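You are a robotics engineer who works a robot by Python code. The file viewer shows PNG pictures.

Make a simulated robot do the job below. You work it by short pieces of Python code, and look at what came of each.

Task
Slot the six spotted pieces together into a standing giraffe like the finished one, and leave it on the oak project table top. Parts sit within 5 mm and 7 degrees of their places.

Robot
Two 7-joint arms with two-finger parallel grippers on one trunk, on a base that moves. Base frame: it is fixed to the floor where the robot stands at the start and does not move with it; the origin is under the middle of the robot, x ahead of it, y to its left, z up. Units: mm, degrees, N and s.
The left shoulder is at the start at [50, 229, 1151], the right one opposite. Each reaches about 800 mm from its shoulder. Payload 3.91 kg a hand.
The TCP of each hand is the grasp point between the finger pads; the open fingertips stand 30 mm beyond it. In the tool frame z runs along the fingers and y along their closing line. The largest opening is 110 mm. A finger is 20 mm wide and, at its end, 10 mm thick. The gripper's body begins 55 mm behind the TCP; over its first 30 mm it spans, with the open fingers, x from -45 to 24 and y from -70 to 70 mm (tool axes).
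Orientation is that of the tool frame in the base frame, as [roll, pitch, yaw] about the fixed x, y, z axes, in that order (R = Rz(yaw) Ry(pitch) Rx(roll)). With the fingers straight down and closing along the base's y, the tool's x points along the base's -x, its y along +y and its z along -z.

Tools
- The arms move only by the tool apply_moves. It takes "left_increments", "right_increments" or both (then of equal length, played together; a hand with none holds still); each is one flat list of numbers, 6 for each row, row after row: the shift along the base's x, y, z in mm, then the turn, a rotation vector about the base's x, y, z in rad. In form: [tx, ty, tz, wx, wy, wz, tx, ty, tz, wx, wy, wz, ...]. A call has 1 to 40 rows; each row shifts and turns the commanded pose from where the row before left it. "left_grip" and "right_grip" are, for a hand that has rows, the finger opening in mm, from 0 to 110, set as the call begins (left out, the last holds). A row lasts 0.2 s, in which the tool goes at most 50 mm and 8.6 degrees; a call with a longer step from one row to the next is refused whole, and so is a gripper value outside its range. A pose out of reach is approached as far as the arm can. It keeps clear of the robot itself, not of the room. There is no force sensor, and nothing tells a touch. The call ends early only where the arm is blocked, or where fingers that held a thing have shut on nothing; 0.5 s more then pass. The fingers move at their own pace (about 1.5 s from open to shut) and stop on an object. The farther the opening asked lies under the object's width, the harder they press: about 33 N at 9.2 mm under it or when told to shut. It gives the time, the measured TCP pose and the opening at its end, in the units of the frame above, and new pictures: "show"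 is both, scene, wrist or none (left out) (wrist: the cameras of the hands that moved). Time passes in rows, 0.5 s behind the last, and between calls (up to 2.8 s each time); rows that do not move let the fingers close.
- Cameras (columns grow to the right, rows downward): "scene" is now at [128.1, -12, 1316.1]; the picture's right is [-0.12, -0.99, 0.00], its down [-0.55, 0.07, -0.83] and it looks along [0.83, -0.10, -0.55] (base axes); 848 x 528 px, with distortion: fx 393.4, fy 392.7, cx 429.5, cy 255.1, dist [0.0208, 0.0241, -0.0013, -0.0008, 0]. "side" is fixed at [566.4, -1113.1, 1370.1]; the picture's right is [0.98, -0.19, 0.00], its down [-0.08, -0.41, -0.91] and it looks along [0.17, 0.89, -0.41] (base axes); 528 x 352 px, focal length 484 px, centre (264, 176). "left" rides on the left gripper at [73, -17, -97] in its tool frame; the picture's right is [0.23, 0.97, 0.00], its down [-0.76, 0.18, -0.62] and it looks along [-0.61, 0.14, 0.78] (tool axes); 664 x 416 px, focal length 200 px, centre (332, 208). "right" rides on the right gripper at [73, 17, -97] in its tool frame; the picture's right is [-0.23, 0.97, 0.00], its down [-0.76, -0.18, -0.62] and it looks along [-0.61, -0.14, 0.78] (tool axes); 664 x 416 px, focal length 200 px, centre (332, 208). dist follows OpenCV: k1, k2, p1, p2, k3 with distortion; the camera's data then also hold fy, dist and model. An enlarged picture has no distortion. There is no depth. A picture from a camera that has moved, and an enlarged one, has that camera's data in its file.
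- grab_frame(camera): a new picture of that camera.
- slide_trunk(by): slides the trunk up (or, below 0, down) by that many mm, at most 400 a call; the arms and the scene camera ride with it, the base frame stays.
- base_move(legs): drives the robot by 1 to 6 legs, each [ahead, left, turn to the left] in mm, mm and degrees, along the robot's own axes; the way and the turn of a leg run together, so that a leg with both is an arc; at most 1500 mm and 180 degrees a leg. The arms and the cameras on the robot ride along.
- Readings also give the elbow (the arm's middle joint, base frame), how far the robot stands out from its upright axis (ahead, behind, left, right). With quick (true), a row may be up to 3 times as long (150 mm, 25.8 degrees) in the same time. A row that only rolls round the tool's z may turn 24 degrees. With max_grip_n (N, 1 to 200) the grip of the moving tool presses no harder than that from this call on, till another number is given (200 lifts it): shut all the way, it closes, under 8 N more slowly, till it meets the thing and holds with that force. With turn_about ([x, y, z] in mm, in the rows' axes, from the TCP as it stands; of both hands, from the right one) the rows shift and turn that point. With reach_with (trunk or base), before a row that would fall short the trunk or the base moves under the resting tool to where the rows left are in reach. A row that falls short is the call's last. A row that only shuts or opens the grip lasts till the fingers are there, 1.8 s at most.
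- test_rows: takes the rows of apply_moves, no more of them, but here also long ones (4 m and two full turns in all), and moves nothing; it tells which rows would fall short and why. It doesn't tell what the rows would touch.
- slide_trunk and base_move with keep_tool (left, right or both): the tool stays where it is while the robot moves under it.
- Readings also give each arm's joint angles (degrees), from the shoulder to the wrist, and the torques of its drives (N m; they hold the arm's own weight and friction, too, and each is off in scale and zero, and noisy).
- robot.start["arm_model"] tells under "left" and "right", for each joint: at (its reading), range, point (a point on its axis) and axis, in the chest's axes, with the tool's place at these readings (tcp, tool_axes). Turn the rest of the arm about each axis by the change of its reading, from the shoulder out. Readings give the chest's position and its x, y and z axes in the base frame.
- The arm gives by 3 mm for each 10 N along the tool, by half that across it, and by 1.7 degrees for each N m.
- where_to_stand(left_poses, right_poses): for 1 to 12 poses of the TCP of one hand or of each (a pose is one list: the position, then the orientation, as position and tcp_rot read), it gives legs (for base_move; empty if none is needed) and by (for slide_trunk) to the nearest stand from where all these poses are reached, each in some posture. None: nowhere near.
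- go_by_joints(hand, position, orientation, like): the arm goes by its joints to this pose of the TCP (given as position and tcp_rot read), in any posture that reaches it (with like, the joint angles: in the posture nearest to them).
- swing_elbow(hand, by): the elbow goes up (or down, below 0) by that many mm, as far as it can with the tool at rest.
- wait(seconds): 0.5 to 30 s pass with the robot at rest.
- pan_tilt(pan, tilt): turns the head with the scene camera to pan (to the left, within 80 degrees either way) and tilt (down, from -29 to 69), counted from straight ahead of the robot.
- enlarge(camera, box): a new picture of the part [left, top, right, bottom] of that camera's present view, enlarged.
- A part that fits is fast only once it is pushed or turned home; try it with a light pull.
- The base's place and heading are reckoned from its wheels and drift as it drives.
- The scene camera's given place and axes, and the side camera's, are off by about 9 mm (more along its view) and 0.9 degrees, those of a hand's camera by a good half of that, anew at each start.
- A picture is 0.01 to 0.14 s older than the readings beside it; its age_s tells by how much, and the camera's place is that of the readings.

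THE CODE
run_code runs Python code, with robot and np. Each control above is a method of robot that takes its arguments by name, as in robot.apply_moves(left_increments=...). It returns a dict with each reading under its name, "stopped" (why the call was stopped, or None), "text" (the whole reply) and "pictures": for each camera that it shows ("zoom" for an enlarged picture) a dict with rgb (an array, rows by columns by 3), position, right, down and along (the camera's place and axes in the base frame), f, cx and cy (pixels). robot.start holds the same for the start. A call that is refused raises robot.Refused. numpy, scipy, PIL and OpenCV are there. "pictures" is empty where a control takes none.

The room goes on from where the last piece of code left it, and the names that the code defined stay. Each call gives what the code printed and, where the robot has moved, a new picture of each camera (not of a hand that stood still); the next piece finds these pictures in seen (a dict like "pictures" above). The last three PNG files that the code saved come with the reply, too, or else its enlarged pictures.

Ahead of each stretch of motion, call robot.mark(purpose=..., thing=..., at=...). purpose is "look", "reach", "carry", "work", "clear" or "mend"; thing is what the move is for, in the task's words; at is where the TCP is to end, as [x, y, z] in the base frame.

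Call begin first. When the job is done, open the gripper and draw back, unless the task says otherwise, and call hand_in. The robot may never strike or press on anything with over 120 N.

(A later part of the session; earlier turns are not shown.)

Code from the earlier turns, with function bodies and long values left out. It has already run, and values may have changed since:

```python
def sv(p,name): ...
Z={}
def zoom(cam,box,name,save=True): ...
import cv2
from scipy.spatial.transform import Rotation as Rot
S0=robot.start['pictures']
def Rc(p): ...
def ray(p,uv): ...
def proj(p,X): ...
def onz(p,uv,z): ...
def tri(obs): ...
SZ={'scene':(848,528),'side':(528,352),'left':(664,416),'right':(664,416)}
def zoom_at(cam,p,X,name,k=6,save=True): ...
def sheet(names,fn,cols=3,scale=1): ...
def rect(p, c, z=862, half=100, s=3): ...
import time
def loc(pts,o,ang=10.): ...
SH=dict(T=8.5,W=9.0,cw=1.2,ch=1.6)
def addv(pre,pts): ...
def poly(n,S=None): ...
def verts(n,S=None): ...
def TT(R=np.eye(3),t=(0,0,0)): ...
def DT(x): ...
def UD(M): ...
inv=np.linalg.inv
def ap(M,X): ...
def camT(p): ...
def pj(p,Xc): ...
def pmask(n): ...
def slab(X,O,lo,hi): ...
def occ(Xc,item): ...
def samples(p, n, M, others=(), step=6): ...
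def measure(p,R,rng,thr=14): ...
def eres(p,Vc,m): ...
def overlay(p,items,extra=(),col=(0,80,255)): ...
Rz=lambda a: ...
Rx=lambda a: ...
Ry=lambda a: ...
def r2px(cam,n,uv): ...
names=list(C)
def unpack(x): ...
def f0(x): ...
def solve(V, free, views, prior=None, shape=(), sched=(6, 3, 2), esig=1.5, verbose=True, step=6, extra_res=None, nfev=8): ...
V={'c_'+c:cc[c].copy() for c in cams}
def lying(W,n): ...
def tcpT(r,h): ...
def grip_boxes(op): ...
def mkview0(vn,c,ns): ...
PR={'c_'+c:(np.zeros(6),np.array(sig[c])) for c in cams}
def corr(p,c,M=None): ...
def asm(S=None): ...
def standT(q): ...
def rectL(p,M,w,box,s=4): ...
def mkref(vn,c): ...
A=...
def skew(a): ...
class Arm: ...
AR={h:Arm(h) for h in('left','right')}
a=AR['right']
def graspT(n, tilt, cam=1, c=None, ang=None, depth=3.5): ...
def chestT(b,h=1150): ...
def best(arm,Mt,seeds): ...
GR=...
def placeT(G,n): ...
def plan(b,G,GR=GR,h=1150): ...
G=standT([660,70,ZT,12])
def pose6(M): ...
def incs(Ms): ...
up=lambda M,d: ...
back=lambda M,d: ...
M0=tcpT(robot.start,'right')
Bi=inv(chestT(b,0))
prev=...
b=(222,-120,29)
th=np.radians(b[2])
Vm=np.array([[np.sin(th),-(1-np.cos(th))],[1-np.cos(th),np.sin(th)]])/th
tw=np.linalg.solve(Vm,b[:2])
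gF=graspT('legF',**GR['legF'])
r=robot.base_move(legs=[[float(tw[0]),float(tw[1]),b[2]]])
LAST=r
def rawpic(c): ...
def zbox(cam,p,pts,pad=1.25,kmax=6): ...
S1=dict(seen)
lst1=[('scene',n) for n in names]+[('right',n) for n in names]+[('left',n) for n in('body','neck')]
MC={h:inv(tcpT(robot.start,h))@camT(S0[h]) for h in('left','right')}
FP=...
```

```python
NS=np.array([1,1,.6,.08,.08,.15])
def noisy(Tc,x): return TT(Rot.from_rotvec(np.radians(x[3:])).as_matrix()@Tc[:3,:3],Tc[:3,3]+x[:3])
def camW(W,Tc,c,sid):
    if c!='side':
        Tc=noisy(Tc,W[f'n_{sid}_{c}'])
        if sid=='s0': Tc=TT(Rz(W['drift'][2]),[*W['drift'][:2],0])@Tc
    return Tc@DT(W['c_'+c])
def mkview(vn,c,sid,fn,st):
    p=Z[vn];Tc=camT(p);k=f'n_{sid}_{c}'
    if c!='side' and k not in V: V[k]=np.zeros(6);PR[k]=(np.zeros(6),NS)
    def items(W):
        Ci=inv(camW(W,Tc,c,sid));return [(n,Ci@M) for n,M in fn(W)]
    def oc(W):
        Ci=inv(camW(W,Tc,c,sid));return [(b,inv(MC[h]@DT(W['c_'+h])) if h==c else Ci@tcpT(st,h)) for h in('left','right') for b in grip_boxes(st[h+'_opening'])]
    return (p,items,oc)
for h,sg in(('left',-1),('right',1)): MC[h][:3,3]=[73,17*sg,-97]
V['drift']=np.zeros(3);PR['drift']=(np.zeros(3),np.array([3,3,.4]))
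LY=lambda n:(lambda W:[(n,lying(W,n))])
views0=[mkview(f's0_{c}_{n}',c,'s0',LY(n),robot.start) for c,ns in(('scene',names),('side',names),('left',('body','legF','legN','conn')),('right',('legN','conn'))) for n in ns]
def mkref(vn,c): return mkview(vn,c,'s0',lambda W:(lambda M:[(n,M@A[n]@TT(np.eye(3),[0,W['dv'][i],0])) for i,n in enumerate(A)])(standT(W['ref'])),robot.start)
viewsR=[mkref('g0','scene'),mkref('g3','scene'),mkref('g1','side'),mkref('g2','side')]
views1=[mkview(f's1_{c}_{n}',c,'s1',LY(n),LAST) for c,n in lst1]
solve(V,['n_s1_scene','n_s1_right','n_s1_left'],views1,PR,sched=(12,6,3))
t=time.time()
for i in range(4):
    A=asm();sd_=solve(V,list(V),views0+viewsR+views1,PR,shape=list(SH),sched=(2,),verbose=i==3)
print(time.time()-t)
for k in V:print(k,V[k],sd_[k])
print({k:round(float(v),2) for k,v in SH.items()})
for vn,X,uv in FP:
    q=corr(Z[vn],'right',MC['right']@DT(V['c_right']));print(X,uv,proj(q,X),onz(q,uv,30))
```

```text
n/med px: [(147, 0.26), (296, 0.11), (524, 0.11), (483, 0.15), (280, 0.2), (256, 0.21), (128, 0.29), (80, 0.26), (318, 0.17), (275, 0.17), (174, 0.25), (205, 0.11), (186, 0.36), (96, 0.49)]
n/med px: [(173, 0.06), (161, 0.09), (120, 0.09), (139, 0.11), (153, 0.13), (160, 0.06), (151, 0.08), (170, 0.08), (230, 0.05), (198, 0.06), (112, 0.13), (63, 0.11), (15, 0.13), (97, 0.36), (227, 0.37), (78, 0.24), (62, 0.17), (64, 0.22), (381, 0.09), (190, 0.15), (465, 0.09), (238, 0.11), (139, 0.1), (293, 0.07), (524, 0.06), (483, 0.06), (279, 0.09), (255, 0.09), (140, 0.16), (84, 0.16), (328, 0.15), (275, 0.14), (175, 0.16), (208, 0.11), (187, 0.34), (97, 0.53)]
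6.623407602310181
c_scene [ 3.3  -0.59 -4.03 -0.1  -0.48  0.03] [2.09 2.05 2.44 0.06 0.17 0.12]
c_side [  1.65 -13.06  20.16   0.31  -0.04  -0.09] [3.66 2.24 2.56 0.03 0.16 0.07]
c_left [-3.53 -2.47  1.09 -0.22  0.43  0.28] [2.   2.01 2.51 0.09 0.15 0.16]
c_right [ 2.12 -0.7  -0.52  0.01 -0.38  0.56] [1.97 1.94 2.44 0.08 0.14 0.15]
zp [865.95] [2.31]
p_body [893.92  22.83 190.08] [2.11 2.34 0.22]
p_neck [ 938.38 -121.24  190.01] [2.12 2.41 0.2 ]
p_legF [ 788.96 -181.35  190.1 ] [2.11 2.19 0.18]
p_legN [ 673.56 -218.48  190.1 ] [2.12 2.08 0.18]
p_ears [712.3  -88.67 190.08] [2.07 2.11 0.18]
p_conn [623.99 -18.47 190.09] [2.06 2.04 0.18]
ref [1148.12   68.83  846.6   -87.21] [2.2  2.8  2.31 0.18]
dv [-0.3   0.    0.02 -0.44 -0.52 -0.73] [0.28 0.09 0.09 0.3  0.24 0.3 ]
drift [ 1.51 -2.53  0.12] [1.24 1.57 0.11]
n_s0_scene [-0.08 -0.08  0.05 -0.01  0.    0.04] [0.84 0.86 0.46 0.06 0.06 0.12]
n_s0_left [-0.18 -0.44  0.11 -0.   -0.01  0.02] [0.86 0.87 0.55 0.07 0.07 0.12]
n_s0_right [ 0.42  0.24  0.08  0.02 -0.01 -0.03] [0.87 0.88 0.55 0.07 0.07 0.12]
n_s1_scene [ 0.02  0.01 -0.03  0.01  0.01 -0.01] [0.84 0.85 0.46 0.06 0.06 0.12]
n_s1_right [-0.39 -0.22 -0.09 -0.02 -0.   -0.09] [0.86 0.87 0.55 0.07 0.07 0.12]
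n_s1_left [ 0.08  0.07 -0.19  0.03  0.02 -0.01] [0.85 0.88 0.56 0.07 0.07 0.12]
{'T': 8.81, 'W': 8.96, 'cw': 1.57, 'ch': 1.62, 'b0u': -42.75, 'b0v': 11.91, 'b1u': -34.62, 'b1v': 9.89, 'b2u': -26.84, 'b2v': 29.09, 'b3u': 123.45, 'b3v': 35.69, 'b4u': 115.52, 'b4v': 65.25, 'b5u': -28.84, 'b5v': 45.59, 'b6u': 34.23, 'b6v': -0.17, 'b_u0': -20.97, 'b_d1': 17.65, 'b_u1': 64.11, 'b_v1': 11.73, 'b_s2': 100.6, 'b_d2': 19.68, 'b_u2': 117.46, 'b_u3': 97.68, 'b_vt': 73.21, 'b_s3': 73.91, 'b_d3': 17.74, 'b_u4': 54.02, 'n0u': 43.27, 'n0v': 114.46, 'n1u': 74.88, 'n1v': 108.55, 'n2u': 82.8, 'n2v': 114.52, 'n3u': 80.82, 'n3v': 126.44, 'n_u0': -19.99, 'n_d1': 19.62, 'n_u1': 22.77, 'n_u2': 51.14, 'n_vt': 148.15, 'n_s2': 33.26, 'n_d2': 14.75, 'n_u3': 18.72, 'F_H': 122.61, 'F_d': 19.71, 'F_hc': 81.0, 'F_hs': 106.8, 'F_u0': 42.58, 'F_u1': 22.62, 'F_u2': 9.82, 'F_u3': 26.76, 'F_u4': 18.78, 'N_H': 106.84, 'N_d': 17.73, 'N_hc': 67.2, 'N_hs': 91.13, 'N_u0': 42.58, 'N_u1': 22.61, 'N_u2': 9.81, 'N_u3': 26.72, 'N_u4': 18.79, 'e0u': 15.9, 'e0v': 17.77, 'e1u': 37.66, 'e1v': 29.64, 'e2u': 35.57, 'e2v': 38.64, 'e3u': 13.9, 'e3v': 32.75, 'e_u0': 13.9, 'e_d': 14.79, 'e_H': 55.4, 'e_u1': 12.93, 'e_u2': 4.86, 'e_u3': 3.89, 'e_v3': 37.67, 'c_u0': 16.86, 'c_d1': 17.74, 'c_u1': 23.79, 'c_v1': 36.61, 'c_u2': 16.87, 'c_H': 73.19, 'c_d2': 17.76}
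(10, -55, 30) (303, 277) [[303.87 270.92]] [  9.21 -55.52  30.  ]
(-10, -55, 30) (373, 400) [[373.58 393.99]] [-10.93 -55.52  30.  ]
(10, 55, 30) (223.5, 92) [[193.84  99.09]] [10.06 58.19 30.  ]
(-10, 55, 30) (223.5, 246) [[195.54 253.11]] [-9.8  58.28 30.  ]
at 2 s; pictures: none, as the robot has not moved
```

```python
from scipy.spatial.transform import Slerp
CMD=TT(Rot.from_euler('xyz',[180,0,-150.6],degrees=True).as_matrix(),[635.6,-92.3,1108.3])
def path(wps,vmax=40,wmax=7.5,blend=1.5,ease=3,start=None):
    Ms=[CMD if start is None else start]+list(wps)
    ln=[max(np.linalg.norm(B[:3,3]-A_[:3,3])/vmax,np.linalg.norm(UD(inv(A_)@B)[3:])/wmax,1e-6) for A_,B in zip(Ms[:-1],Ms[1:])]
    k=np.r_[0,np.cumsum(ln)];L=k[-1];sl=Slerp(k,Rot.from_matrix([M[:3,:3] for M in Ms]));P=np.array([M[:3,3] for M in Ms])
    if L<=1 and len(wps)==1: return Ms
    wd=min(2*blend,L);N=int(np.ceil(L+wd));out=[Ms[0]]
    for i in range(1,N+1):
        s=np.clip(-wd/2+(L+wd)*i/N+np.linspace(-wd/2,wd/2,21),0,L)
        out.append(TT(sl(s).mean().as_matrix(),[np.interp(s,k,P[:,j]).mean() for j in range(3)]))
    out[-1]=Ms[-1];return out
LOG=[]
def status(r):
    global LAST;LAST=r;LOG.append((CMD.copy(),r));M=tcpT(r,'right')
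    print('t',r['clock'],'stopped',r['stopped'],'tcp',r['right_position'],'err',M[:3,3]-CMD[:3,3],np.degrees(Rot.from_matrix(M[:3,:3]@CMD[:3,:3].T).as_rotvec()),'open',r['right_opening'])
    print('  q',r['right_joint angles'],'tau',r['right_joint torques'],'elbow',r['right_elbow'],'chest',r['chest position'])
def go(wps,grip=None,test=False,hold=0,extra={},**kw):
    global CMD
    Ms=path(wps,**kw);Ms=Ms+[Ms[-1]]*hold
    if test:
        print(len(Ms)-1,'rows:',robot.test_rows(right_increments=incs(Ms if len(Ms)<=41 else Ms[:-1:2]+Ms[-1:]))['text']);return Ms
    assert len(Ms)<=41,len(Ms)
    k=dict(extra)
    if grip is not None:k['right_grip']=float(grip)
    r=robot.apply_moves(right_increments=incs(Ms),**k);CMD=Ms[-1].copy();status(r)
    if r['stopped'] or 'short' in r['text']: print(r['text'])
    return r
def safe_go(wps,**kw):
    Ms=path(wps,**{k:v for k,v in kw.items() if k in('vmax','wmax','blend')});t=robot.test_rows(right_increments=incs(Ms))['text']
    assert 'every row is in reach' in t,t
    return go(wps,**kw)
ST1=LAST
gF=graspT('legF',**GR['legF']);Mp=lying(V,'legF')@gF
robot.mark(purpose='reach',thing='front leg piece of the giraffe',at=Mp[:3,3].round().tolist())
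r=safe_go([back(Mp,42)],grip=88);print(r['text'])
```

```text
t 6.4 stopped None tcp [806.8, -269.6, 930.3] err [1.94 1.   0.78] [-0.03  0.19 -0.04] open 87.8
  q [75.7, 79.5, -80.8, 95.0, -77.8, 75.5, -57.8] tau [7.74, 3.37, 7.02, -1.13, 0.19, -0.16, -0.11] elbow [590.6, -525.2, 1134.2] chest [221.9, -123.1, 1150.5]
clock: 6.4
left_position: [571.3, 250.1, 1176.1]
left_tcp_rot: [-180.0, 0.1, -150.6]
left_opening: 110.1
left_joint angles: [120.7, 30.1, -97.3, 79.8, -65.3, 102.7, -129.1]
left_joint torques: [14.23, -1.1, 4.37, -2.61, 0.02, 0.06, 0.08]
left_elbow: [295.0, 339.1, 1292.1]
right_position: [806.8, -269.6, 930.3]
right_tcp_rot: [-179.8, -18.0, 100.0]
right_opening: 87.8
right_joint angles: [75.7, 79.5, -80.8, 95.0, -77.8, 75.5, -57.8]
right_joint torques: [7.74, 3.37, 7.02, -1.13, 0.19, -0.16, -0.11]
right_elbow: [590.6, -525.2, 1134.2]
right joints allow a turn about the tool's z of: [230.0, -110.0]
trunk travel left (down, up): [-371.0, 132.0]
robot x, y, heading: [224.1, -126.0, 29.1]
stands out: [536.0, 295.0, 434.0, 586.0]
chest position: [221.9, -123.1, 1150.5]
chest axes: [[0.8709, 0.4915, 0.0], [-0.4915, 0.8709, -0.0001], [0.0, 0.0001, 1.0]]
head pan, tilt: [-6.9, 33.4]
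at 6 s; pictures: scene, right, side
```

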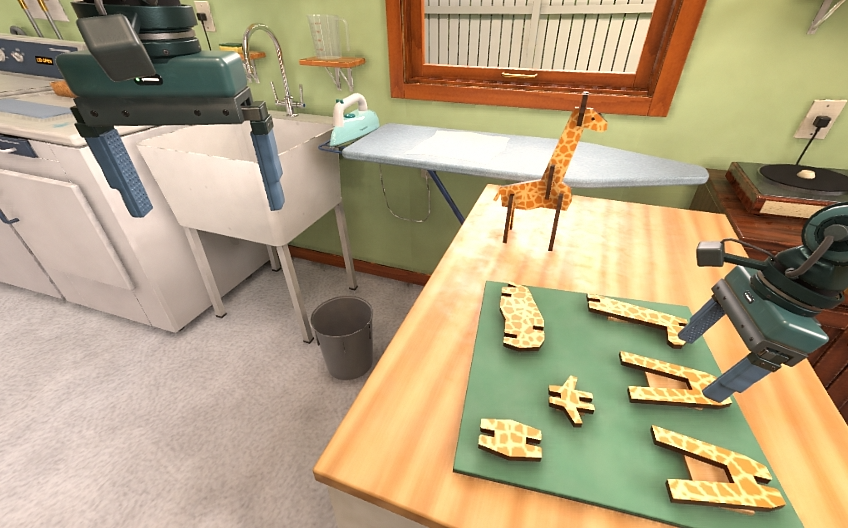

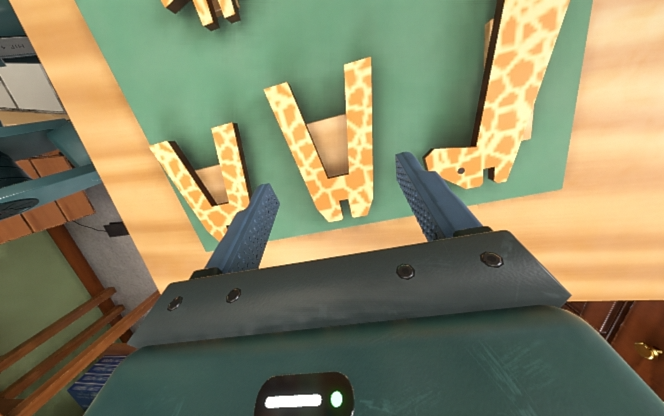

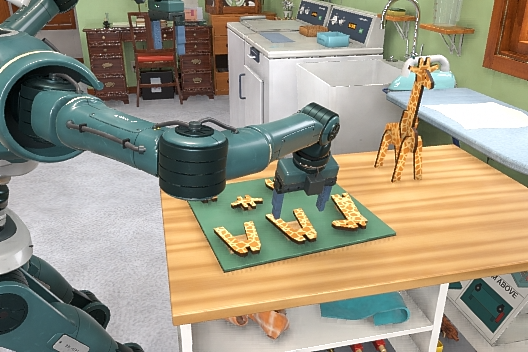

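```python
S2=dict(seen);ST2=LAST
print(UD(inv(tcpT(LAST,'right'))@camT(S2['right'])),S2['scene']['position'],S1['scene']['position'])
lst2=[('right',n) for n in('legF','legN','neck')]+[('scene',n) for n in('body','legF','conn')]
for c,n in lst2: zoom(c,zbox(c,corr(S2[c],c),ap(lying(V,n),verts(n)),pad=1.1),f's2_{c}_{n}',False)
views2=[mkview(f's2_{c}_{n}',c,'s2',LY(n),ST2) for c,n in lst2]
solve(V,['n_s2_scene','n_s2_right'],views2,PR,sched=(14,8,3))
for i in range(4):
    A=asm();sd_=solve(V,list(V),views0+viewsR+views1+views2,PR,shape=list(SH),sched=(2,),verbose=i==3)
for k in V:print(k,V[k],sd_[k])
print(SH['F_H'],SH['T'],SH['W'])
def tips(op): return np.array([(x,y*op/2,30) for y in(-1,1) for x in(10,-10)])
Mt=tcpT(LAST,'right');ims=[]
for c,sl,nm in(('right',slice(0,2),'rf3'),('right',slice(2,4),'rf4'),('scene',slice(0,4),'sf2'),('side',slice(0,4),'df2')):
    X=ap(Mt,tips(87.8)[sl]);p=zoom(c,zbox(c,corr(S2[c],c),np.r_[X,X+3]),nm,False)
    uv=proj(corr(p,c),X) if c!='right' else proj(corr(p,c,MC['right']@DT(V['c_right'])),tips(87.8)[sl]);print(nm,uv.tolist());im=np.array(p['rgb'])
    if c=='right': im=np.clip((im/255.)**.6*255,0,255).astype(np.uint8)
    for u,v in uv: cv2.circle(im,(int(u),int(v)),2,(255,0,0),-1)
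    ims.append(im)
sheet(ims,'o1.png',cols=2)
```

```text
[ 72.18  15.69 -97.62 -27.38 -34.45  98.8 ] [ 339.2  -70.2 1316.8] [ 338.6  -70.  1316.2]
n/med px: [(249, 0.12), (201, 0.16), (168, 0.15), (249, 0.12), (447, 0.06), (258, 0.08)]
n/med px: [(178, 0.06), (147, 0.1), (98, 0.1), (163, 0.09), (153, 0.14), (162, 0.06), (150, 0.09), (170, 0.07), (230, 0.06), (198, 0.06), (112, 0.13), (64, 0.15), (9, 0.44), (172, 0.39), (227, 0.35), (107, 0.32), (89, 0.18), (106, 0.25), (377, 0.08), (190, 0.17), (465, 0.09), (238, 0.12), (147, 0.09), (294, 0.07), (526, 0.06), (483, 0.06), (279, 0.09), (255, 0.08), (156, 0.16), (69, 0.2), (324, 0.14), (275, 0.14), (175, 0.15), (208, 0.12), (185, 0.38), (97, 0.51), (248, 0.13), (218, 0.13), (167, 0.15), (247, 0.06), (454, 0.05), (258, 0.08)]
c_scene [ 6.88  0.13 -3.88 -0.12 -0.46  0.06] [1.22 1.84 1.82 0.05 0.15 0.1 ]
c_side [  2.66 -11.05  18.22   0.32  -0.02  -0.08] [2.48 1.99 1.75 0.02 0.14 0.06]
c_left [-6.77 -3.83  0.63 -0.17  0.4   0.32] [1.21 1.65 2.27 0.09 0.14 0.15]
c_right [-1.72 -1.17 -0.54  0.03 -0.43  0.6 ] [0.87 1.36 2.02 0.07 0.1  0.14]
zp [865.54] [2.27]
p_body [894.48  18.96 190.04] [1.05 1.11 0.19]
p_neck [ 938.81 -125.    189.98] [0.9  1.17 0.18]
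p_legF [ 789.54 -185.02  190.07] [0.82 0.95 0.15]
p_legN [ 674.24 -222.1   190.08] [0.8  0.88 0.15]
p_ears [712.98 -92.38 190.06] [0.87 0.9  0.16]
p_conn [624.78 -22.2  190.06] [0.95 0.89 0.16]
ref [1148.39   64.79  846.19  -87.22] [1.21 1.59 2.28 0.16]
dv [-0.34  0.01  0.01 -0.44 -0.53 -0.69] [0.26 0.09 0.09 0.29 0.24 0.3 ]
drift [ 3.45 -2.7   0.15] [0.91 1.29 0.1 ]
n_s0_scene [-0.12 -0.02  0.05 -0.01 -0.01  0.03] [0.8  0.82 0.41 0.05 0.05 0.11]
n_s0_left [-0.21 -0.65  0.11 -0.01 -0.01  0.01] [0.85 0.85 0.55 0.06 0.07 0.12]
n_s0_right [ 0.72  0.37 -0.02  0.02  0.   -0.01] [0.85 0.86 0.52 0.07 0.07 0.12]
n_s1_scene [-0.05 -0.19  0.01  0.01  0.01  0.01] [0.64 0.66 0.4  0.05 0.05 0.09]
n_s1_right [-0.18 -0.05 -0.41  0.    0.   -0.05] [0.83 0.84 0.43 0.06 0.06 0.09]
n_s1_left [ 0.15 -0.1  -0.22  0.03  0.02 -0.01] [0.84 0.86 0.56 0.07 0.07 0.12]
n_s2_right [-0.61  0.2   0.47 -0.01  0.02 -0.05] [0.95 0.94 0.44 0.07 0.06 0.09]
n_s2_scene [ 0.17  0.07 -0.05  0.    0.01 -0.01] [0.64 0.67 0.42 0.05 0.05 0.09]
122.49588649743143 8.806315001821094 8.961064550282282
rf3 [[289.3722423233276, 160.7445357564258], [351.7147130315668, 287.14428684671543]]
rf4 [[306.74783090321677, 155.59587963200994], [314.120595328225, 305.6845675794277]]
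sf2 [[451.0164423438887, 403.10472027936197], [540.1857353991372, 438.72188150439996], [330.9856400468459, 105.33658694225517], [408.817817635384, 136.3518516060414]]
df2 [[131.7957825727014, 182.65391489931665], [153.27103855541907, 224.89112654345394], [366.3153088602396, 140.25907922309227], [390.42680351754126, 180.68023103427862]]
at 6 s; pictures: o1.png
```

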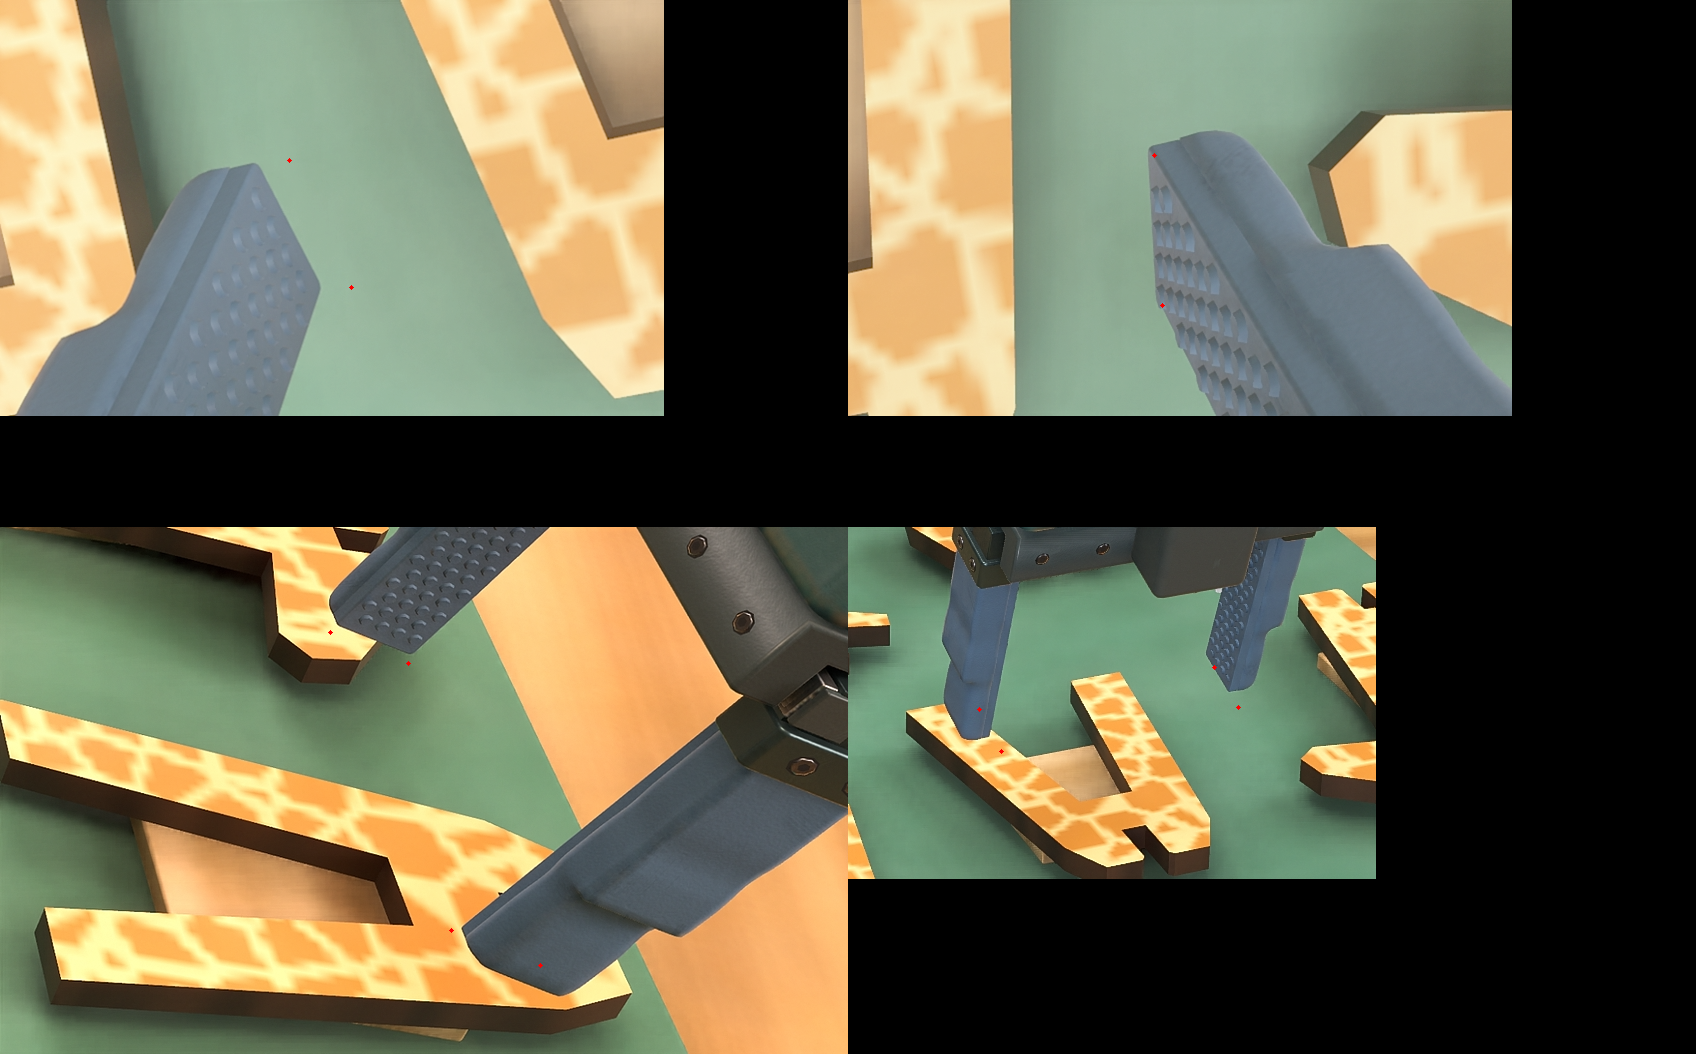

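```python
V['fg']=np.array([0.5,10.]);PR['fg']=(np.array([.5,10]),np.array([1,.5]))
FP=[('rf1','right',(1,-55),(303,277)),('rf1','right',(-1,-55),(373,400)),('rf2','right',(1,55),(223.5,92)),('rf2','right',(-1,55),(223.5,246)),
('rf3','right',(1,-43.95),(258,162)),('rf3','right',(-1,-43.95),(322,287)),('rf4','right',(1,43.95),(300,145.5)),('rf4','right',(-1,43.95),(308.5,300)),
('sf2','scene',(1,43.95),(335,93)),('sf2','scene',(-1,43.95),(413,128)),('sf2','scene',(1,-43.95),(461,403)),
('df2','side',(1,43.95),(357,130)),('df2','side',(-1,43.95),(381,165)),('df2','side',(-1,-43.95),(141,210))]
MC['right'][:3,:3]=Rot.from_matrix([(inv(tcpT(st,'right'))@camT(S['right']))[:3,:3] for st,S in((robot.start,S0),(ST1,S1),(ST2,S2))]).mean().as_matrix()
Tc2={c:camT(S2[c]) for c in S2}
def fres(W,S):
    r=[];Mt=noisy(Tc2['right'],W['n_s2_right'])@inv(MC['right'])
    for vn,c,(sx,y),uv in FP:
        X=np.array([[sx*W['fg'][1],y+np.sign(y)*W['fg'][0],30]])
        M=inv(MC['right']@DT(W['c_right'])) if c=='right' else inv(camW(W,Tc2[c],c,'s2'))@Mt
        r.append((pj(Z[vn],ap(M,X))[0]-uv)/2.)
    return np.concatenate(r)
for i in range(5):
    A=asm();sd_=solve(V,list(V),views0+viewsR+views1+views2,PR,shape=list(SH),sched=(2,),verbose=False,extra_res=fres)
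for k in V:print(k,V[k],sd_[k])
print(fres(V,SH)*2);print({k:round(float(v),2) for k,v in SH.items()})
```

```text
c_scene [ 4.89  1.39 -0.48 -0.12 -0.28  0.17] [1.03 0.71 0.94 0.05 0.11 0.08]
c_side [ 0.87 -7.93 18.06  0.32  0.18  0.01] [1.84 0.72 1.26 0.02 0.1  0.04]
c_left [-6.65 -2.91  4.76 -0.2   0.33  0.47] [1.07 1.17 1.23 0.09 0.12 0.12]
c_right [ 0.7  -1.23  3.41  0.03 -0.54  0.78] [0.2  0.18 0.3  0.06 0.07 0.07]
zp [861.46] [0.49]
p_body [897.52  19.49 189.82] [0.75 0.79 0.16]
p_neck [ 941.44 -124.99  189.76] [0.71 0.81 0.14]
p_legF [ 791.56 -184.58  189.85] [0.66 0.69 0.1 ]
p_legN [ 675.81 -221.31  189.85] [0.66 0.66 0.11]
p_ears [715.15 -91.41 189.84] [0.66 0.67 0.12]
p_conn [627.   -20.71 189.83] [0.69 0.68 0.11]
ref [1152.25   64.39  842.08  -87.42] [0.89 1.07 0.52 0.12]
dv [-0.33  0.02  0.   -0.38 -0.45 -0.56] [0.25 0.09 0.09 0.29 0.24 0.3 ]
drift [ 2.02 -1.29  0.12] [0.88 1.14 0.1 ]
n_s0_scene [-0.08  0.34  0.03 -0.01 -0.01  0.05] [0.79 0.82 0.41 0.05 0.05 0.11]
n_s0_left [-0.05 -0.39  0.05  0.   -0.01  0.01] [0.85 0.85 0.55 0.06 0.07 0.12]
n_s0_right [ 0.36 -0.1  -0.11 -0.02  0.02 -0.01] [0.82 0.84 0.52 0.07 0.07 0.11]
n_s1_scene [ 0.01 -0.34  0.02  0.01  0.01 -0.01] [0.64 0.66 0.4  0.05 0.05 0.09]
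n_s1_right [-0.13 -1.47 -0.5  -0.03 -0.   -0.07] [0.67 0.69 0.41 0.06 0.06 0.09]
n_s1_left [ 0.3  -0.23 -0.21  0.02  0.02 -0.04] [0.83 0.86 0.56 0.07 0.07 0.12]
n_s2_right [-0.75  1.9   0.75  0.01 -0.01 -0.06] [0.68 0.71 0.42 0.07 0.06 0.09]
n_s2_scene [ 0.25 -0.06 -0.06 -0.    0.01 -0.03] [0.64 0.67 0.42 0.05 0.05 0.09]
fg [0.39 9.77] [0.13 0.09]
[-0.51 -0.32  0.08 -0.69  1.38  0.47  1.34  1.78 -0.92 -0.51  0.57  0.88 -0.28  0.7  -0.11 -2.3   1.53  5.17 -0.1   0.52 -0.24 -1.69  0.66 -2.64  0.21  1.64
  0.8   1.53]
{'T': 8.83, 'W': 8.99, 'cw': 1.64, 'ch': 1.52, 'b0u': -42.87, 'b0v': 11.9, 'b1u': -34.65, 'b1v': 9.93, 'b2u': -26.86, 'b2v': 29.43, 'b3u': 123.6, 'b3v': 35.73, 'b4u': 115.65, 'b4v': 65.38, 'b5u': -28.89, 'b5v': 45.62, 'b6u': 34.5, 'b6v': -0.03, 'b_u0': -20.97, 'b_d1': 17.62, 'b_u1': 64.01, 'b_v1': 11.77, 'b_s2': 100.72, 'b_d2': 19.71, 'b_u2': 117.6, 'b_u3': 97.81, 'b_vt': 73.34, 'b_s3': 74.02, 'b_d3': 17.79, 'b_u4': 54.12, 'n0u': 43.34, 'n0v': 114.67, 'n1u': 74.96, 'n1v': 108.75, 'n2u': 82.89, 'n2v': 114.74, 'n3u': 80.91, 'n3v': 126.68, 'n_u0': -20.04, 'n_d1': 19.65, 'n_u1': 22.78, 'n_u2': 51.2, 'n_vt': 148.41, 'n_s2': 33.29, 'n_d2': 14.76, 'n_u3': 18.73, 'F_H': 122.82, 'F_d': 19.73, 'F_hc': 81.13, 'F_hs': 107.01, 'F_u0': 42.65, 'F_u1': 22.65, 'F_u2': 9.83, 'F_u3': 26.8, 'F_u4': 18.82, 'N_H': 107.04, 'N_d': 17.77, 'N_hc': 67.31, 'N_hs': 91.28, 'N_u0': 42.66, 'N_u1': 22.64, 'N_u2': 9.83, 'N_u3': 26.78, 'N_u4': 18.83, 'e0u': 15.93, 'e0v': 17.81, 'e1u': 37.72, 'e1v': 29.7, 'e2u': 35.63, 'e2v': 38.71, 'e3u': 13.92, 'e3v': 32.81, 'e_u0': 13.92, 'e_d': 14.82, 'e_H': 55.5, 'e_u1': 12.96, 'e_u2': 4.87, 'e_u3': 3.89, 'e_v3': 37.75, 'c_u0': 16.89, 'c_d1': 17.76, 'c_u1': 23.83, 'c_v1': 36.68, 'c_u2': 16.9, 'c_H': 73.33, 'c_d2': 17.8}
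at 6 s; pictures: none, as the robot has not moved
```

```python
ZT=842.1
MCR=MC['right']@DT(V['c_right'])
TRUE=noisy(Tc2['right'],V['n_s2_right'])@inv(MC['right'])
def setoff(Mtrue):
    global OFF;OFF=np.r_[Mtrue[:3,3]-CMD[:3,3],np.degrees(Rot.from_matrix(Mtrue[:3,:3]@CMD[:3,:3].T).as_rotvec())];print('true-cmd',OFF)
def cm(M): return noisy(M,-OFF)
setoff(TRUE)
Mp=lying(V,'legF')@gF
r=go([cm(Mp)],vmax=15,blend=1)
r=robot.apply_moves(right_increments=[0]*6,right_grip=0,max_grip_n=18);status(r)
```

```text
true-cmd [ 0.18  1.88  1.81  0.04  0.11 -0.11]
t 7.9 stopped None tcp [805.7, -262.9, 883.2] err [ 1.03  0.09 -0.08] [0.01 0.3  0.21] open 87.8
  q [70.8, 77.3, -82.8, 93.4, -79.3, 68.7, -58.8] tau [7.67, 4.21, 7.33, -0.94, 0.26, -0.26, -0.05] elbow [597.5, -517.2, 1124.8] chest [221.9, -123.1, 1150.5]
t 9.4 stopped None tcp [805.5, -262.8, 883.2] err [ 0.83  0.19 -0.08] [0.02 0.2  0.17] open 67.1
  q [70.8, 77.3, -82.8, 93.4, -79.3, 68.7, -58.7] tau [7.64, 3.99, 7.33, -1.2, 0.28, -0.14, -0.16] elbow [597.5, -517.2, 1124.8] chest [221.9, -123.1, 1150.5]
at 9 s; pictures: scene, right, side
```

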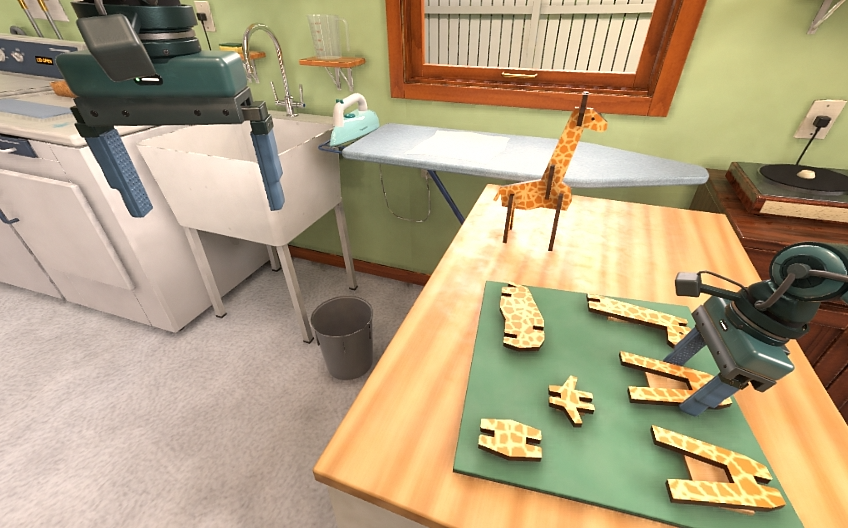

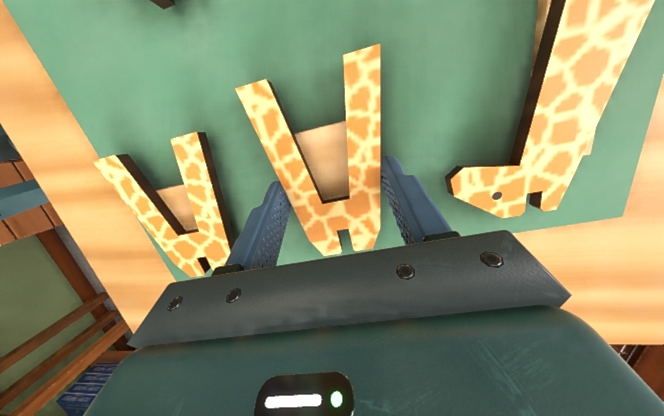

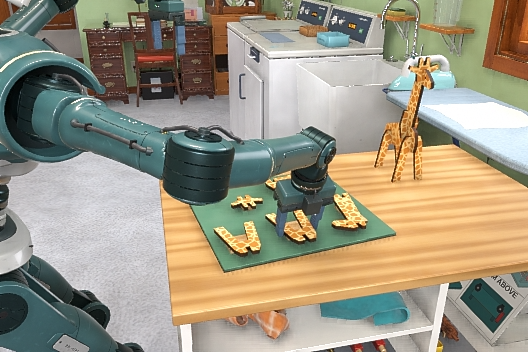

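```python
STAT={n:lying(V,n) for n in names}
OBJ={}   # loose or standing pieces: world pose
HELD={}  # piece: pose in the tool frame
CAMS={'side':camW(V,camT(S0['side']),'side','s0'),'scene':camW(V,Tc2['scene'],'scene','s2'),'left':camW(V,camT(S1['left']),'left','s1')}
def chestM(r):
    U,_,Vt=np.linalg.svd(np.array(r['chest axes']).T);return TT(U@Vt,r['chest position'])
def arm_boxes(r,h):
    M,P,Ax=AR[h].fk(np.array(r[h+'_joint angles']),True);P=ap(chestM(r),P);t=np.array(r[h+'_position']);out=[]
    for p0,p1,w,e0,e1 in((P[1],P[3],62,60,65),(P[3],P[5],52,60,50),(P[5],P[5]+(t-P[5])*.4,48,48,0)):
        d=p1-p0;L=np.linalg.norm(d);z=d/L;x=np.cross(z,[0.01,0,1]);x/=np.linalg.norm(x)
        out.append((([-w,-w,-e0],[w,w,L+e1]),TT(np.c_[x,np.cross(z,x),z],p0)))
    return out
def fmt(M):
    return f"{M[:3,3].round(2)} up {np.degrees(M[:2,1]).round(2)} yaw {np.degrees(np.arctan2(M[1,0],M[0,0])):.2f}"
def look(cams=('right','scene','side','left'),osig=(3,3,3,2,2,2),hsig=(3,3,3,3,3,3),groups=None,show=True,rng0=10,nstat=3,flat=()):
    global TRUE,VIEWS,VL
    r=LAST;T0=noisy(CMD,OFF);W0={'tool':np.zeros(6)};P0={'tool':(np.zeros(6),np.array([2,2,2,.4,.4,.4]))}
    for c in cams:
        if c!='right': W0[c]=np.zeros(6);P0[c]=(np.zeros(6),np.array([.5,.5,.5,.05,.05,.05])*(0.02 if c=='side' else 1))
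    key={n:n for n in list(OBJ)+list(HELD)}
    for g in groups or []:
        for n in g:key[n]=g[0]
    for n in set(key.values()):
        W0[n]=np.zeros(6);P0[n]=(np.zeros(6),np.array(hsig if n in HELD else (3,.05,3,.03,2,.03) if n in flat else osig,float))
    O0=dict(OBJ);H0=dict(HELD);C0=dict(CAMS)
    tool=lambda W:noisy(T0,W['tool'])
    def pose(W,n):
        if n in STAT:return STAT[n]
        k=key[n];B=lambda m:T0@H0[m] if m in H0 else O0[m]
        M=(tool(W)@H0[k] if k in H0 else O0[k])@DT(W[k])
        return M if k==n else M@inv(B(k))@B(n)
    cam=lambda W,c:tool(W)@MCR if c=='right' else noisy(C0[c],W[c])
    def occl(W,c):
        Ci=inv(cam(W,c));o=[(b,Ci@tool(W)) for b in grip_boxes(r['right_opening'])]+[(b,Ci@tcpT(r,'left')) for b in grip_boxes(r['left_opening'])]
        if c!='right': o+=[(b,Ci@M) for b,M in arm_boxes(r,'right')]+[(([25,-10,-135],[105,48,-75]),Ci@tool(W))]
        return o
    act=list(HELD)+list(OBJ);alln=act+list(STAT)
    def mk(p,c,ns): return (p,lambda W:(lambda Ci:[(n,Ci@pose(W,n)) for n in ns])(inv(cam(W,c))),lambda W:occl(W,c)+(lambda Ci:[(n,Ci@pose(W,n)) for n in act if n not in ns])(inv(cam(W,c))))
    full={}
    for c in cams:
        full[c]=robot.enlarge(camera=c,box=[0,0,*SZ[c]])['pictures']['zoom'] if c=='scene' else rawpic(c)
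    solve(W0,list(W0),[mk(full['right'],'right',alln)],P0,sched=(rng0,5,3),verbose=False,step=3,esig=4)
    views=[];lab=[]
    for c in cams:
        Ci=inv(cam(W0,c));oc=occl(W0,c);vis={}
        for n in alln:
            R=samples({**full[c],'f':full[c]['f']*4,'cx':full[c]['cx']*4,'cy':full[c]['cy']*4,'rgb':np.empty((SZ[c][1]*4,SZ[c][0]*4,0))},n,Ci@pose(W0,n),oc+[(m,Ci@pose(W0,m)) for m in act if m!=n],step=4)
            if len(R)>25:vis[n]=R
        st=sorted([n for n in vis if n in STAT],key=lambda n:-len(vis[n]))[:0 if c=='side' else nstat]
        for n in [n for n in vis if n not in STAT]+st:
            X=vis[n][:,7:10];uv=vis[n][:,3:5]/4;ext=np.ptp(uv,axis=0)/SZ[c];parts=[X]
            if ext.max()>.3 and n not in STAT:
                j=ext.argmax();m=uv[:,j]>(uv[:,j].min()+uv[:,j].max())/2;parts=[X[m],X[~m]]
            for X in parts:
                bx=zbox(c,corr(S0[c],c,np.eye(4)),X,pad=1.12)
                if bx is None:continue
                p=robot.enlarge(camera=c,box=bx)['pictures']['zoom'];views.append(mk(p,c,[n]));lab.append((c,n))
    print(' '.join(c[:2]+':'+n for c,n in lab))
    sd=solve(W0,list(W0),views,P0,sched=(8,4,2,2))
    TRUE=tool(W0);setoff(TRUE);VIEWS=list(zip(lab,views));VL=W0
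    for c in cams:
        if c!='right' and abs(W0[c][:3]).max()>.5: print(c,W0[c])
    for n in act:
        M=pose(W0,n);print(n,fmt(M),' change',W0[key[n]],'sd',sd[key[n]])
        if n in HELD:HELD[n]=inv(TRUE)@M
        else:OBJ[n]=M
    if show:
        ims=[overlay(p,fn(W0),oc(W0)) for (c,n),(p,fn,oc) in VIEWS if n in act or not act]
        sheet([cv2.resize(i,(664,416),interpolation=cv2.INTER_AREA) for i in ims[:12]],'look.png',cols=3)
def take(n): HELD[n]=inv(noisy(CMD,OFF))@(STAT.pop(n) if n in STAT else OBJ.pop(n))
take('legF');t=time.time();look(cams=('right','scene','side'));print(time.time()-t,UD(gF@HELD['legF']),UD(inv(lying(V,'legF'))@TRUE@HELD['legF']))
```

```text
ri:legF ri:legF ri:neck ri:legN ri:ears sc:legF sc:legN sc:conn sc:body si:legF
n/med px: [(291, 0.14), (241, 0.07), (189, 0.14), (244, 0.1), (32, 0.22), (351, 0.07), (539, 0.07), (257, 0.09), (246, 0.07), (134, 0.05)]
true-cmd [-0.03  1.79  2.09  0.05  0.17  0.11]
legF [ 791.19 -184.68  861.5 ] up [  9.84 -56.44] yaw -170.11  change [-0.16 -0.01 -0.28  0.    0.09 -0.18] sd [0.02 0.03 0.06 0.06 0.06 0.02]
9.168039560317993 [-0.16 -0.01 -0.28  0.    0.09 -0.18] [ 0.38  0.03  0.04 -0.02  0.03  0.04]
at 9 s; pictures: look.png
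```

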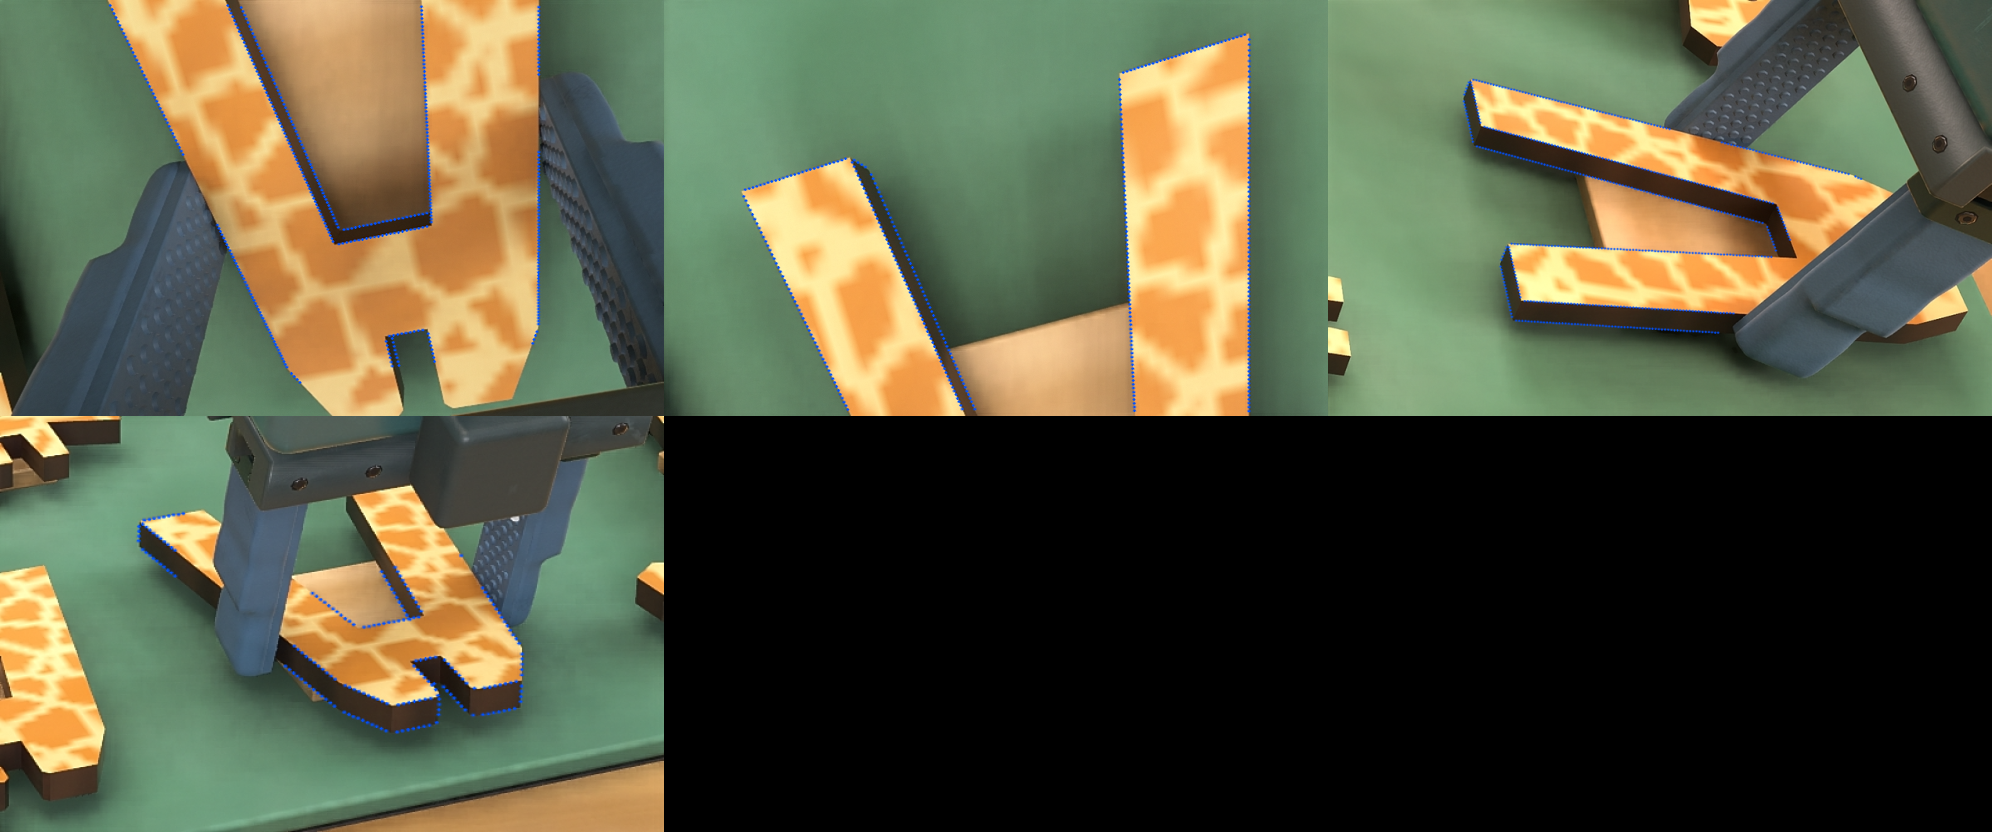

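```python
from scipy.spatial import cKDTree
scn=corr(S2['scene'],'scene',CAMS['scene'])
print('mat',onz(scn,(453.5,470),ZT+3),onz(scn,(486,281),ZT+8),'table',onz(scn,(313,472),ZT),onz(scn,(488,184),ZT))
def boxpts(lo,hi,d=5):
    g=[np.linspace(l,h,max(2,int((h-l)/d)+1)) for l,h in zip(lo,hi)];P=np.stack(np.meshgrid(*g,indexing='ij'),-1)
    m=np.ones(P.shape[:3],bool);m[1:-1,1:-1,1:-1]=0;return P[m]
HANDP=np.r_[boxpts([-45,-70,-85],[24,70,-55]),boxpts([-45,-66,-120],[28,66,-85]),boxpts([-42,-42,-160],[42,42,-120]),boxpts([55,-5,-128],[100,42,-80])]
_s=np.random.default_rng(0).normal(size=(600,3));HANDP=np.r_[HANDP,_s/np.linalg.norm(_s,axis=1)[:,None]*58+[0,0,-190]]
def fingp(op): return np.concatenate([boxpts([-10,op/2,5],[10,op/2+10,30],2)*[1,s,1] for s in(1,-1)]+[boxpts([-14,op/2,-55],[14,op/2+16,5],3)*[1,s,1] for s in(1,-1)])
_pp={}
def piecep(n):
    if n not in _pp:
        m,lo,hi=pmask(n);j,i=np.nonzero(m[::20,::20]);Q=np.c_[i,j]*2+lo;P=poly(n)
        E=np.concatenate([np.linspace(p,q,int(np.linalg.norm(q-p)/2)+2) for p,q in zip(P,np.roll(P,-1,0))])
        _pp[n]=np.concatenate([np.c_[X,np.full(len(X),w)] for X,ws in((Q,(-4.4,4.4)),(E,(-4.4,-1.5,1.5,4.4))) for w in ws])
    return _pp[n]
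def clear(Ms,op,skip=(),world=None,held=None):
    world={**STAT,**OBJ} if world is None else world;held=HELD if held is None else held
    tr=cKDTree(np.concatenate([ap(M,piecep(n)) for n,M in world.items() if n not in skip]+[ap(standT(V['ref'])@A[n],piecep(n)) for n in A]+[ap(tcpT(LAST,'left'),np.r_[HANDP,fingp(110)])]))
    sets={'hand':HANDP,'fing':fingp(op),**{n:ap(H,piecep(n)[::3]) for n,H in held.items()}}
    for k,P in sets.items():
        print(k,'obj',[int(tr.query(ap(M,P))[0].min()) for M in Ms]);print(k,'tab',[int(ap(M,P)[:,2].min()-ZT) for M in Ms])
def simq(Ms):
    q=np.array(LAST['right_joint angles']);Ci=inv(chestM(LAST));out=[]
    for M in Ms: q,e=a.ik(Ci@M,q,n=12);out.append(np.r_[q,e])
    return np.array(out).round().astype(int)
G=standT([655,68,ZT,10]);print('feet',[ap(placeT(G,n),[[-43,0,0],[43,0,0]]).round() for n in('legN','legF')])
gB=graspT('body',**GR['body']);clear([G@gB],62,world={**{n:STAT[n] for n in('conn','ears','neck')},'legF':placeT(G,'legF'),'legN':placeT(G,'legN')},held={})
Md=placeT(G,'legF')@inv(HELD['legF'])
wp=[up(CMD,75),cm(up(Md,60)),cm(up(Md,12))]
Ms=go(wp,test=True);clear(Ms,67);print(simq(Ms)[::3])
```

```text
mat [580.64  -3.33 845.1 ] [945.4  60.2 850.1] table [517.27 150.34 842.1 ] [1421.17  188.11  842.1 ]
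feet [array([[648., 110., 842.],
       [662.,  26., 842.]]), array([[747., 128., 842.],
       [762.,  43., 842.]])]
hand obj [25]
hand tab [25]
fing obj [26]
fing tab [57]
23 rows: every row is in reach
hand obj [65, 71, 88, 109, 126, 133, 134, 135, 132, 130, 124, 118, 114, 111, 100, 92, 86, 82, 81, 81, 78, 76, 73, 66]
hand tab [79, 86, 104, 127, 147, 155, 156, 157, 154, 150, 145, 141, 137, 134, 123, 111, 100, 90, 81, 72, 56, 38, 23, 16]
fing obj [28, 30, 33, 47, 66, 72, 69, 69, 70, 62, 58, 58, 58, 62, 69, 74, 74, 78, 83, 91, 91, 85, 77, 72]
fing tab [9, 16, 34, 57, 75, 82, 81, 81, 80, 80, 80, 80, 82, 84, 87, 90, 94, 99, 104, 108, 101, 89, 75, 68]
legF obj [36, 36, 39, 50, 63, 59, 47, 39, 33, 27, 23, 19, 18, 25, 37, 41, 40, 38, 39, 47, 52, 56, 57, 57]
legF tab [12, 19, 37, 59, 74, 76, 69, 62, 56, 51, 46, 43, 40, 38, 38, 38, 40, 42, 46, 49, 42, 30, 16, 9]
[[  70   78  -83   94  -80   69  -58    0]
 [  75   79  -79   97  -80   76  -56    0]
 [  81   73  -80  106  -93   81  -50    0]
 [  87   63  -87  114 -110   85  -45    0]
 [  94   49 -100  116 -124   89  -42    0]
 [ 102   32 -114  115 -132   91  -40    0]
 [ 106   16 -124  110 -139   92  -42    0]
 [ 102    5 -131  103 -147   93  -45    0]]
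at 9 s; pictures: scene, side
```

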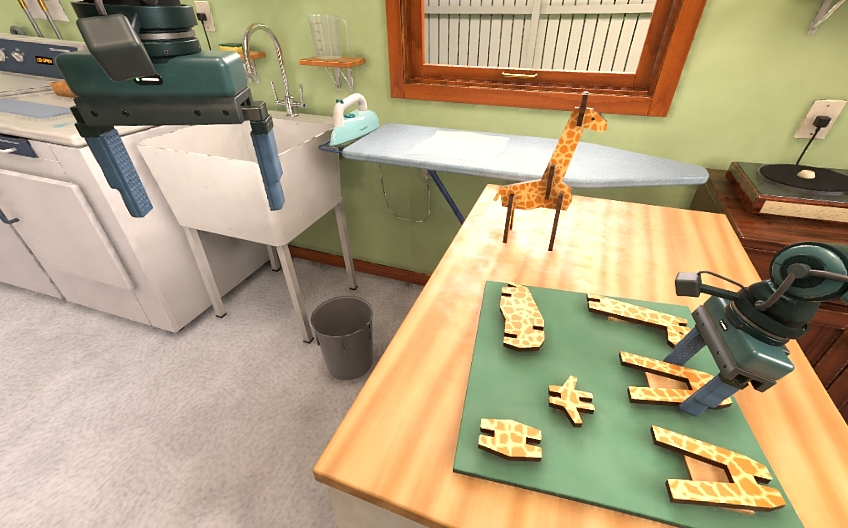

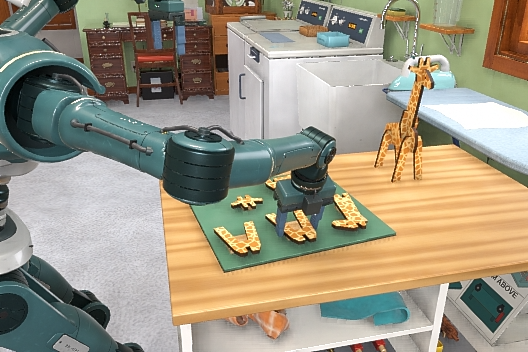

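```python
p=zoom('scene',[665,235,850,350],'hous',False);q=corr(p,'scene',inv(TRUE)@CAMS['scene']);im=np.array(p['rgb'])
def drawbox(im,q,lo,hi,col=(255,0,0)):
    Cn=np.array([[x,y,z] for x in(lo[0],hi[0]) for y in(lo[1],hi[1]) for z in(lo[2],hi[2])]);uv=proj(q,Cn).round().astype(int)
    for i in range(8):
        for b_ in(1,2,4):
            if not i&b_: cv2.line(im,tuple(uv[i].tolist()),tuple(uv[i|b_].tolist()),col,1)
drawbox(im,q,[55,-5,-128],[100,42,-80])
q0=corr(S1['scene'],'scene',inv(tcpT(ST1,'right'))@CAMS['scene']);im0=np.array(S1['scene']['rgb']);drawbox(im0,q0,[55,-5,-128],[100,42,-80])
sheet([im,cv2.resize(im0[120:296,540:822],None,fx=3,fy=3,interpolation=cv2.INTER_CUBIC)],'o1.png',cols=2)
qh,qh0=q,q0
```

```text
Traceback (most recent call last):
  File "code26", line 2, in <module>
    p=zoom('scene',[665,235,850,350],'hous',False);q=corr(p,'scene',inv(TRUE)@CAMS['scene']);im=np.array(p['rgb'])
  File "code2", line 3, in zoom
    r=robot.enlarge(camera=cam,box=box); p=r['pictures']['zoom']; Z[name]=p
Refused: 850 is not a number from 0 to 848
at 9 s; pictures: none, as the robot has not moved
```

```python
p=zoom('scene',[660,235,845,350],'hous',False);q=corr(p,'scene',inv(TRUE)@CAMS['scene']);im=np.array(p['rgb'])
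def drawbox(im,q,lo,hi,col=(255,0,0)):
    Cn=np.array([[x,y,z] for x in(lo[0],hi[0]) for y in(lo[1],hi[1]) for z in(lo[2],hi[2])]);uv=proj(q,Cn).round().astype(int)
    for i in range(8):
        for b_ in(1,2,4):
            if not i&b_: cv2.line(im,tuple(uv[i].tolist()),tuple(uv[i|b_].tolist()),col,1)
drawbox(im,q,[55,-5,-128],[100,42,-80])
q0=corr(S1['scene'],'scene',inv(tcpT(ST1,'right'))@CAMS['scene']);im0=np.array(S1['scene']['rgb']);drawbox(im0,q0,[55,-5,-128],[100,42,-80])
sheet([im,cv2.resize(im0[120:296,540:822],None,fx=3,fy=3,interpolation=cv2.INTER_CUBIC)],'o1.png',cols=2)
qh,qh0=q,q0
```

```text
at 9 s; pictures: o1.png
```

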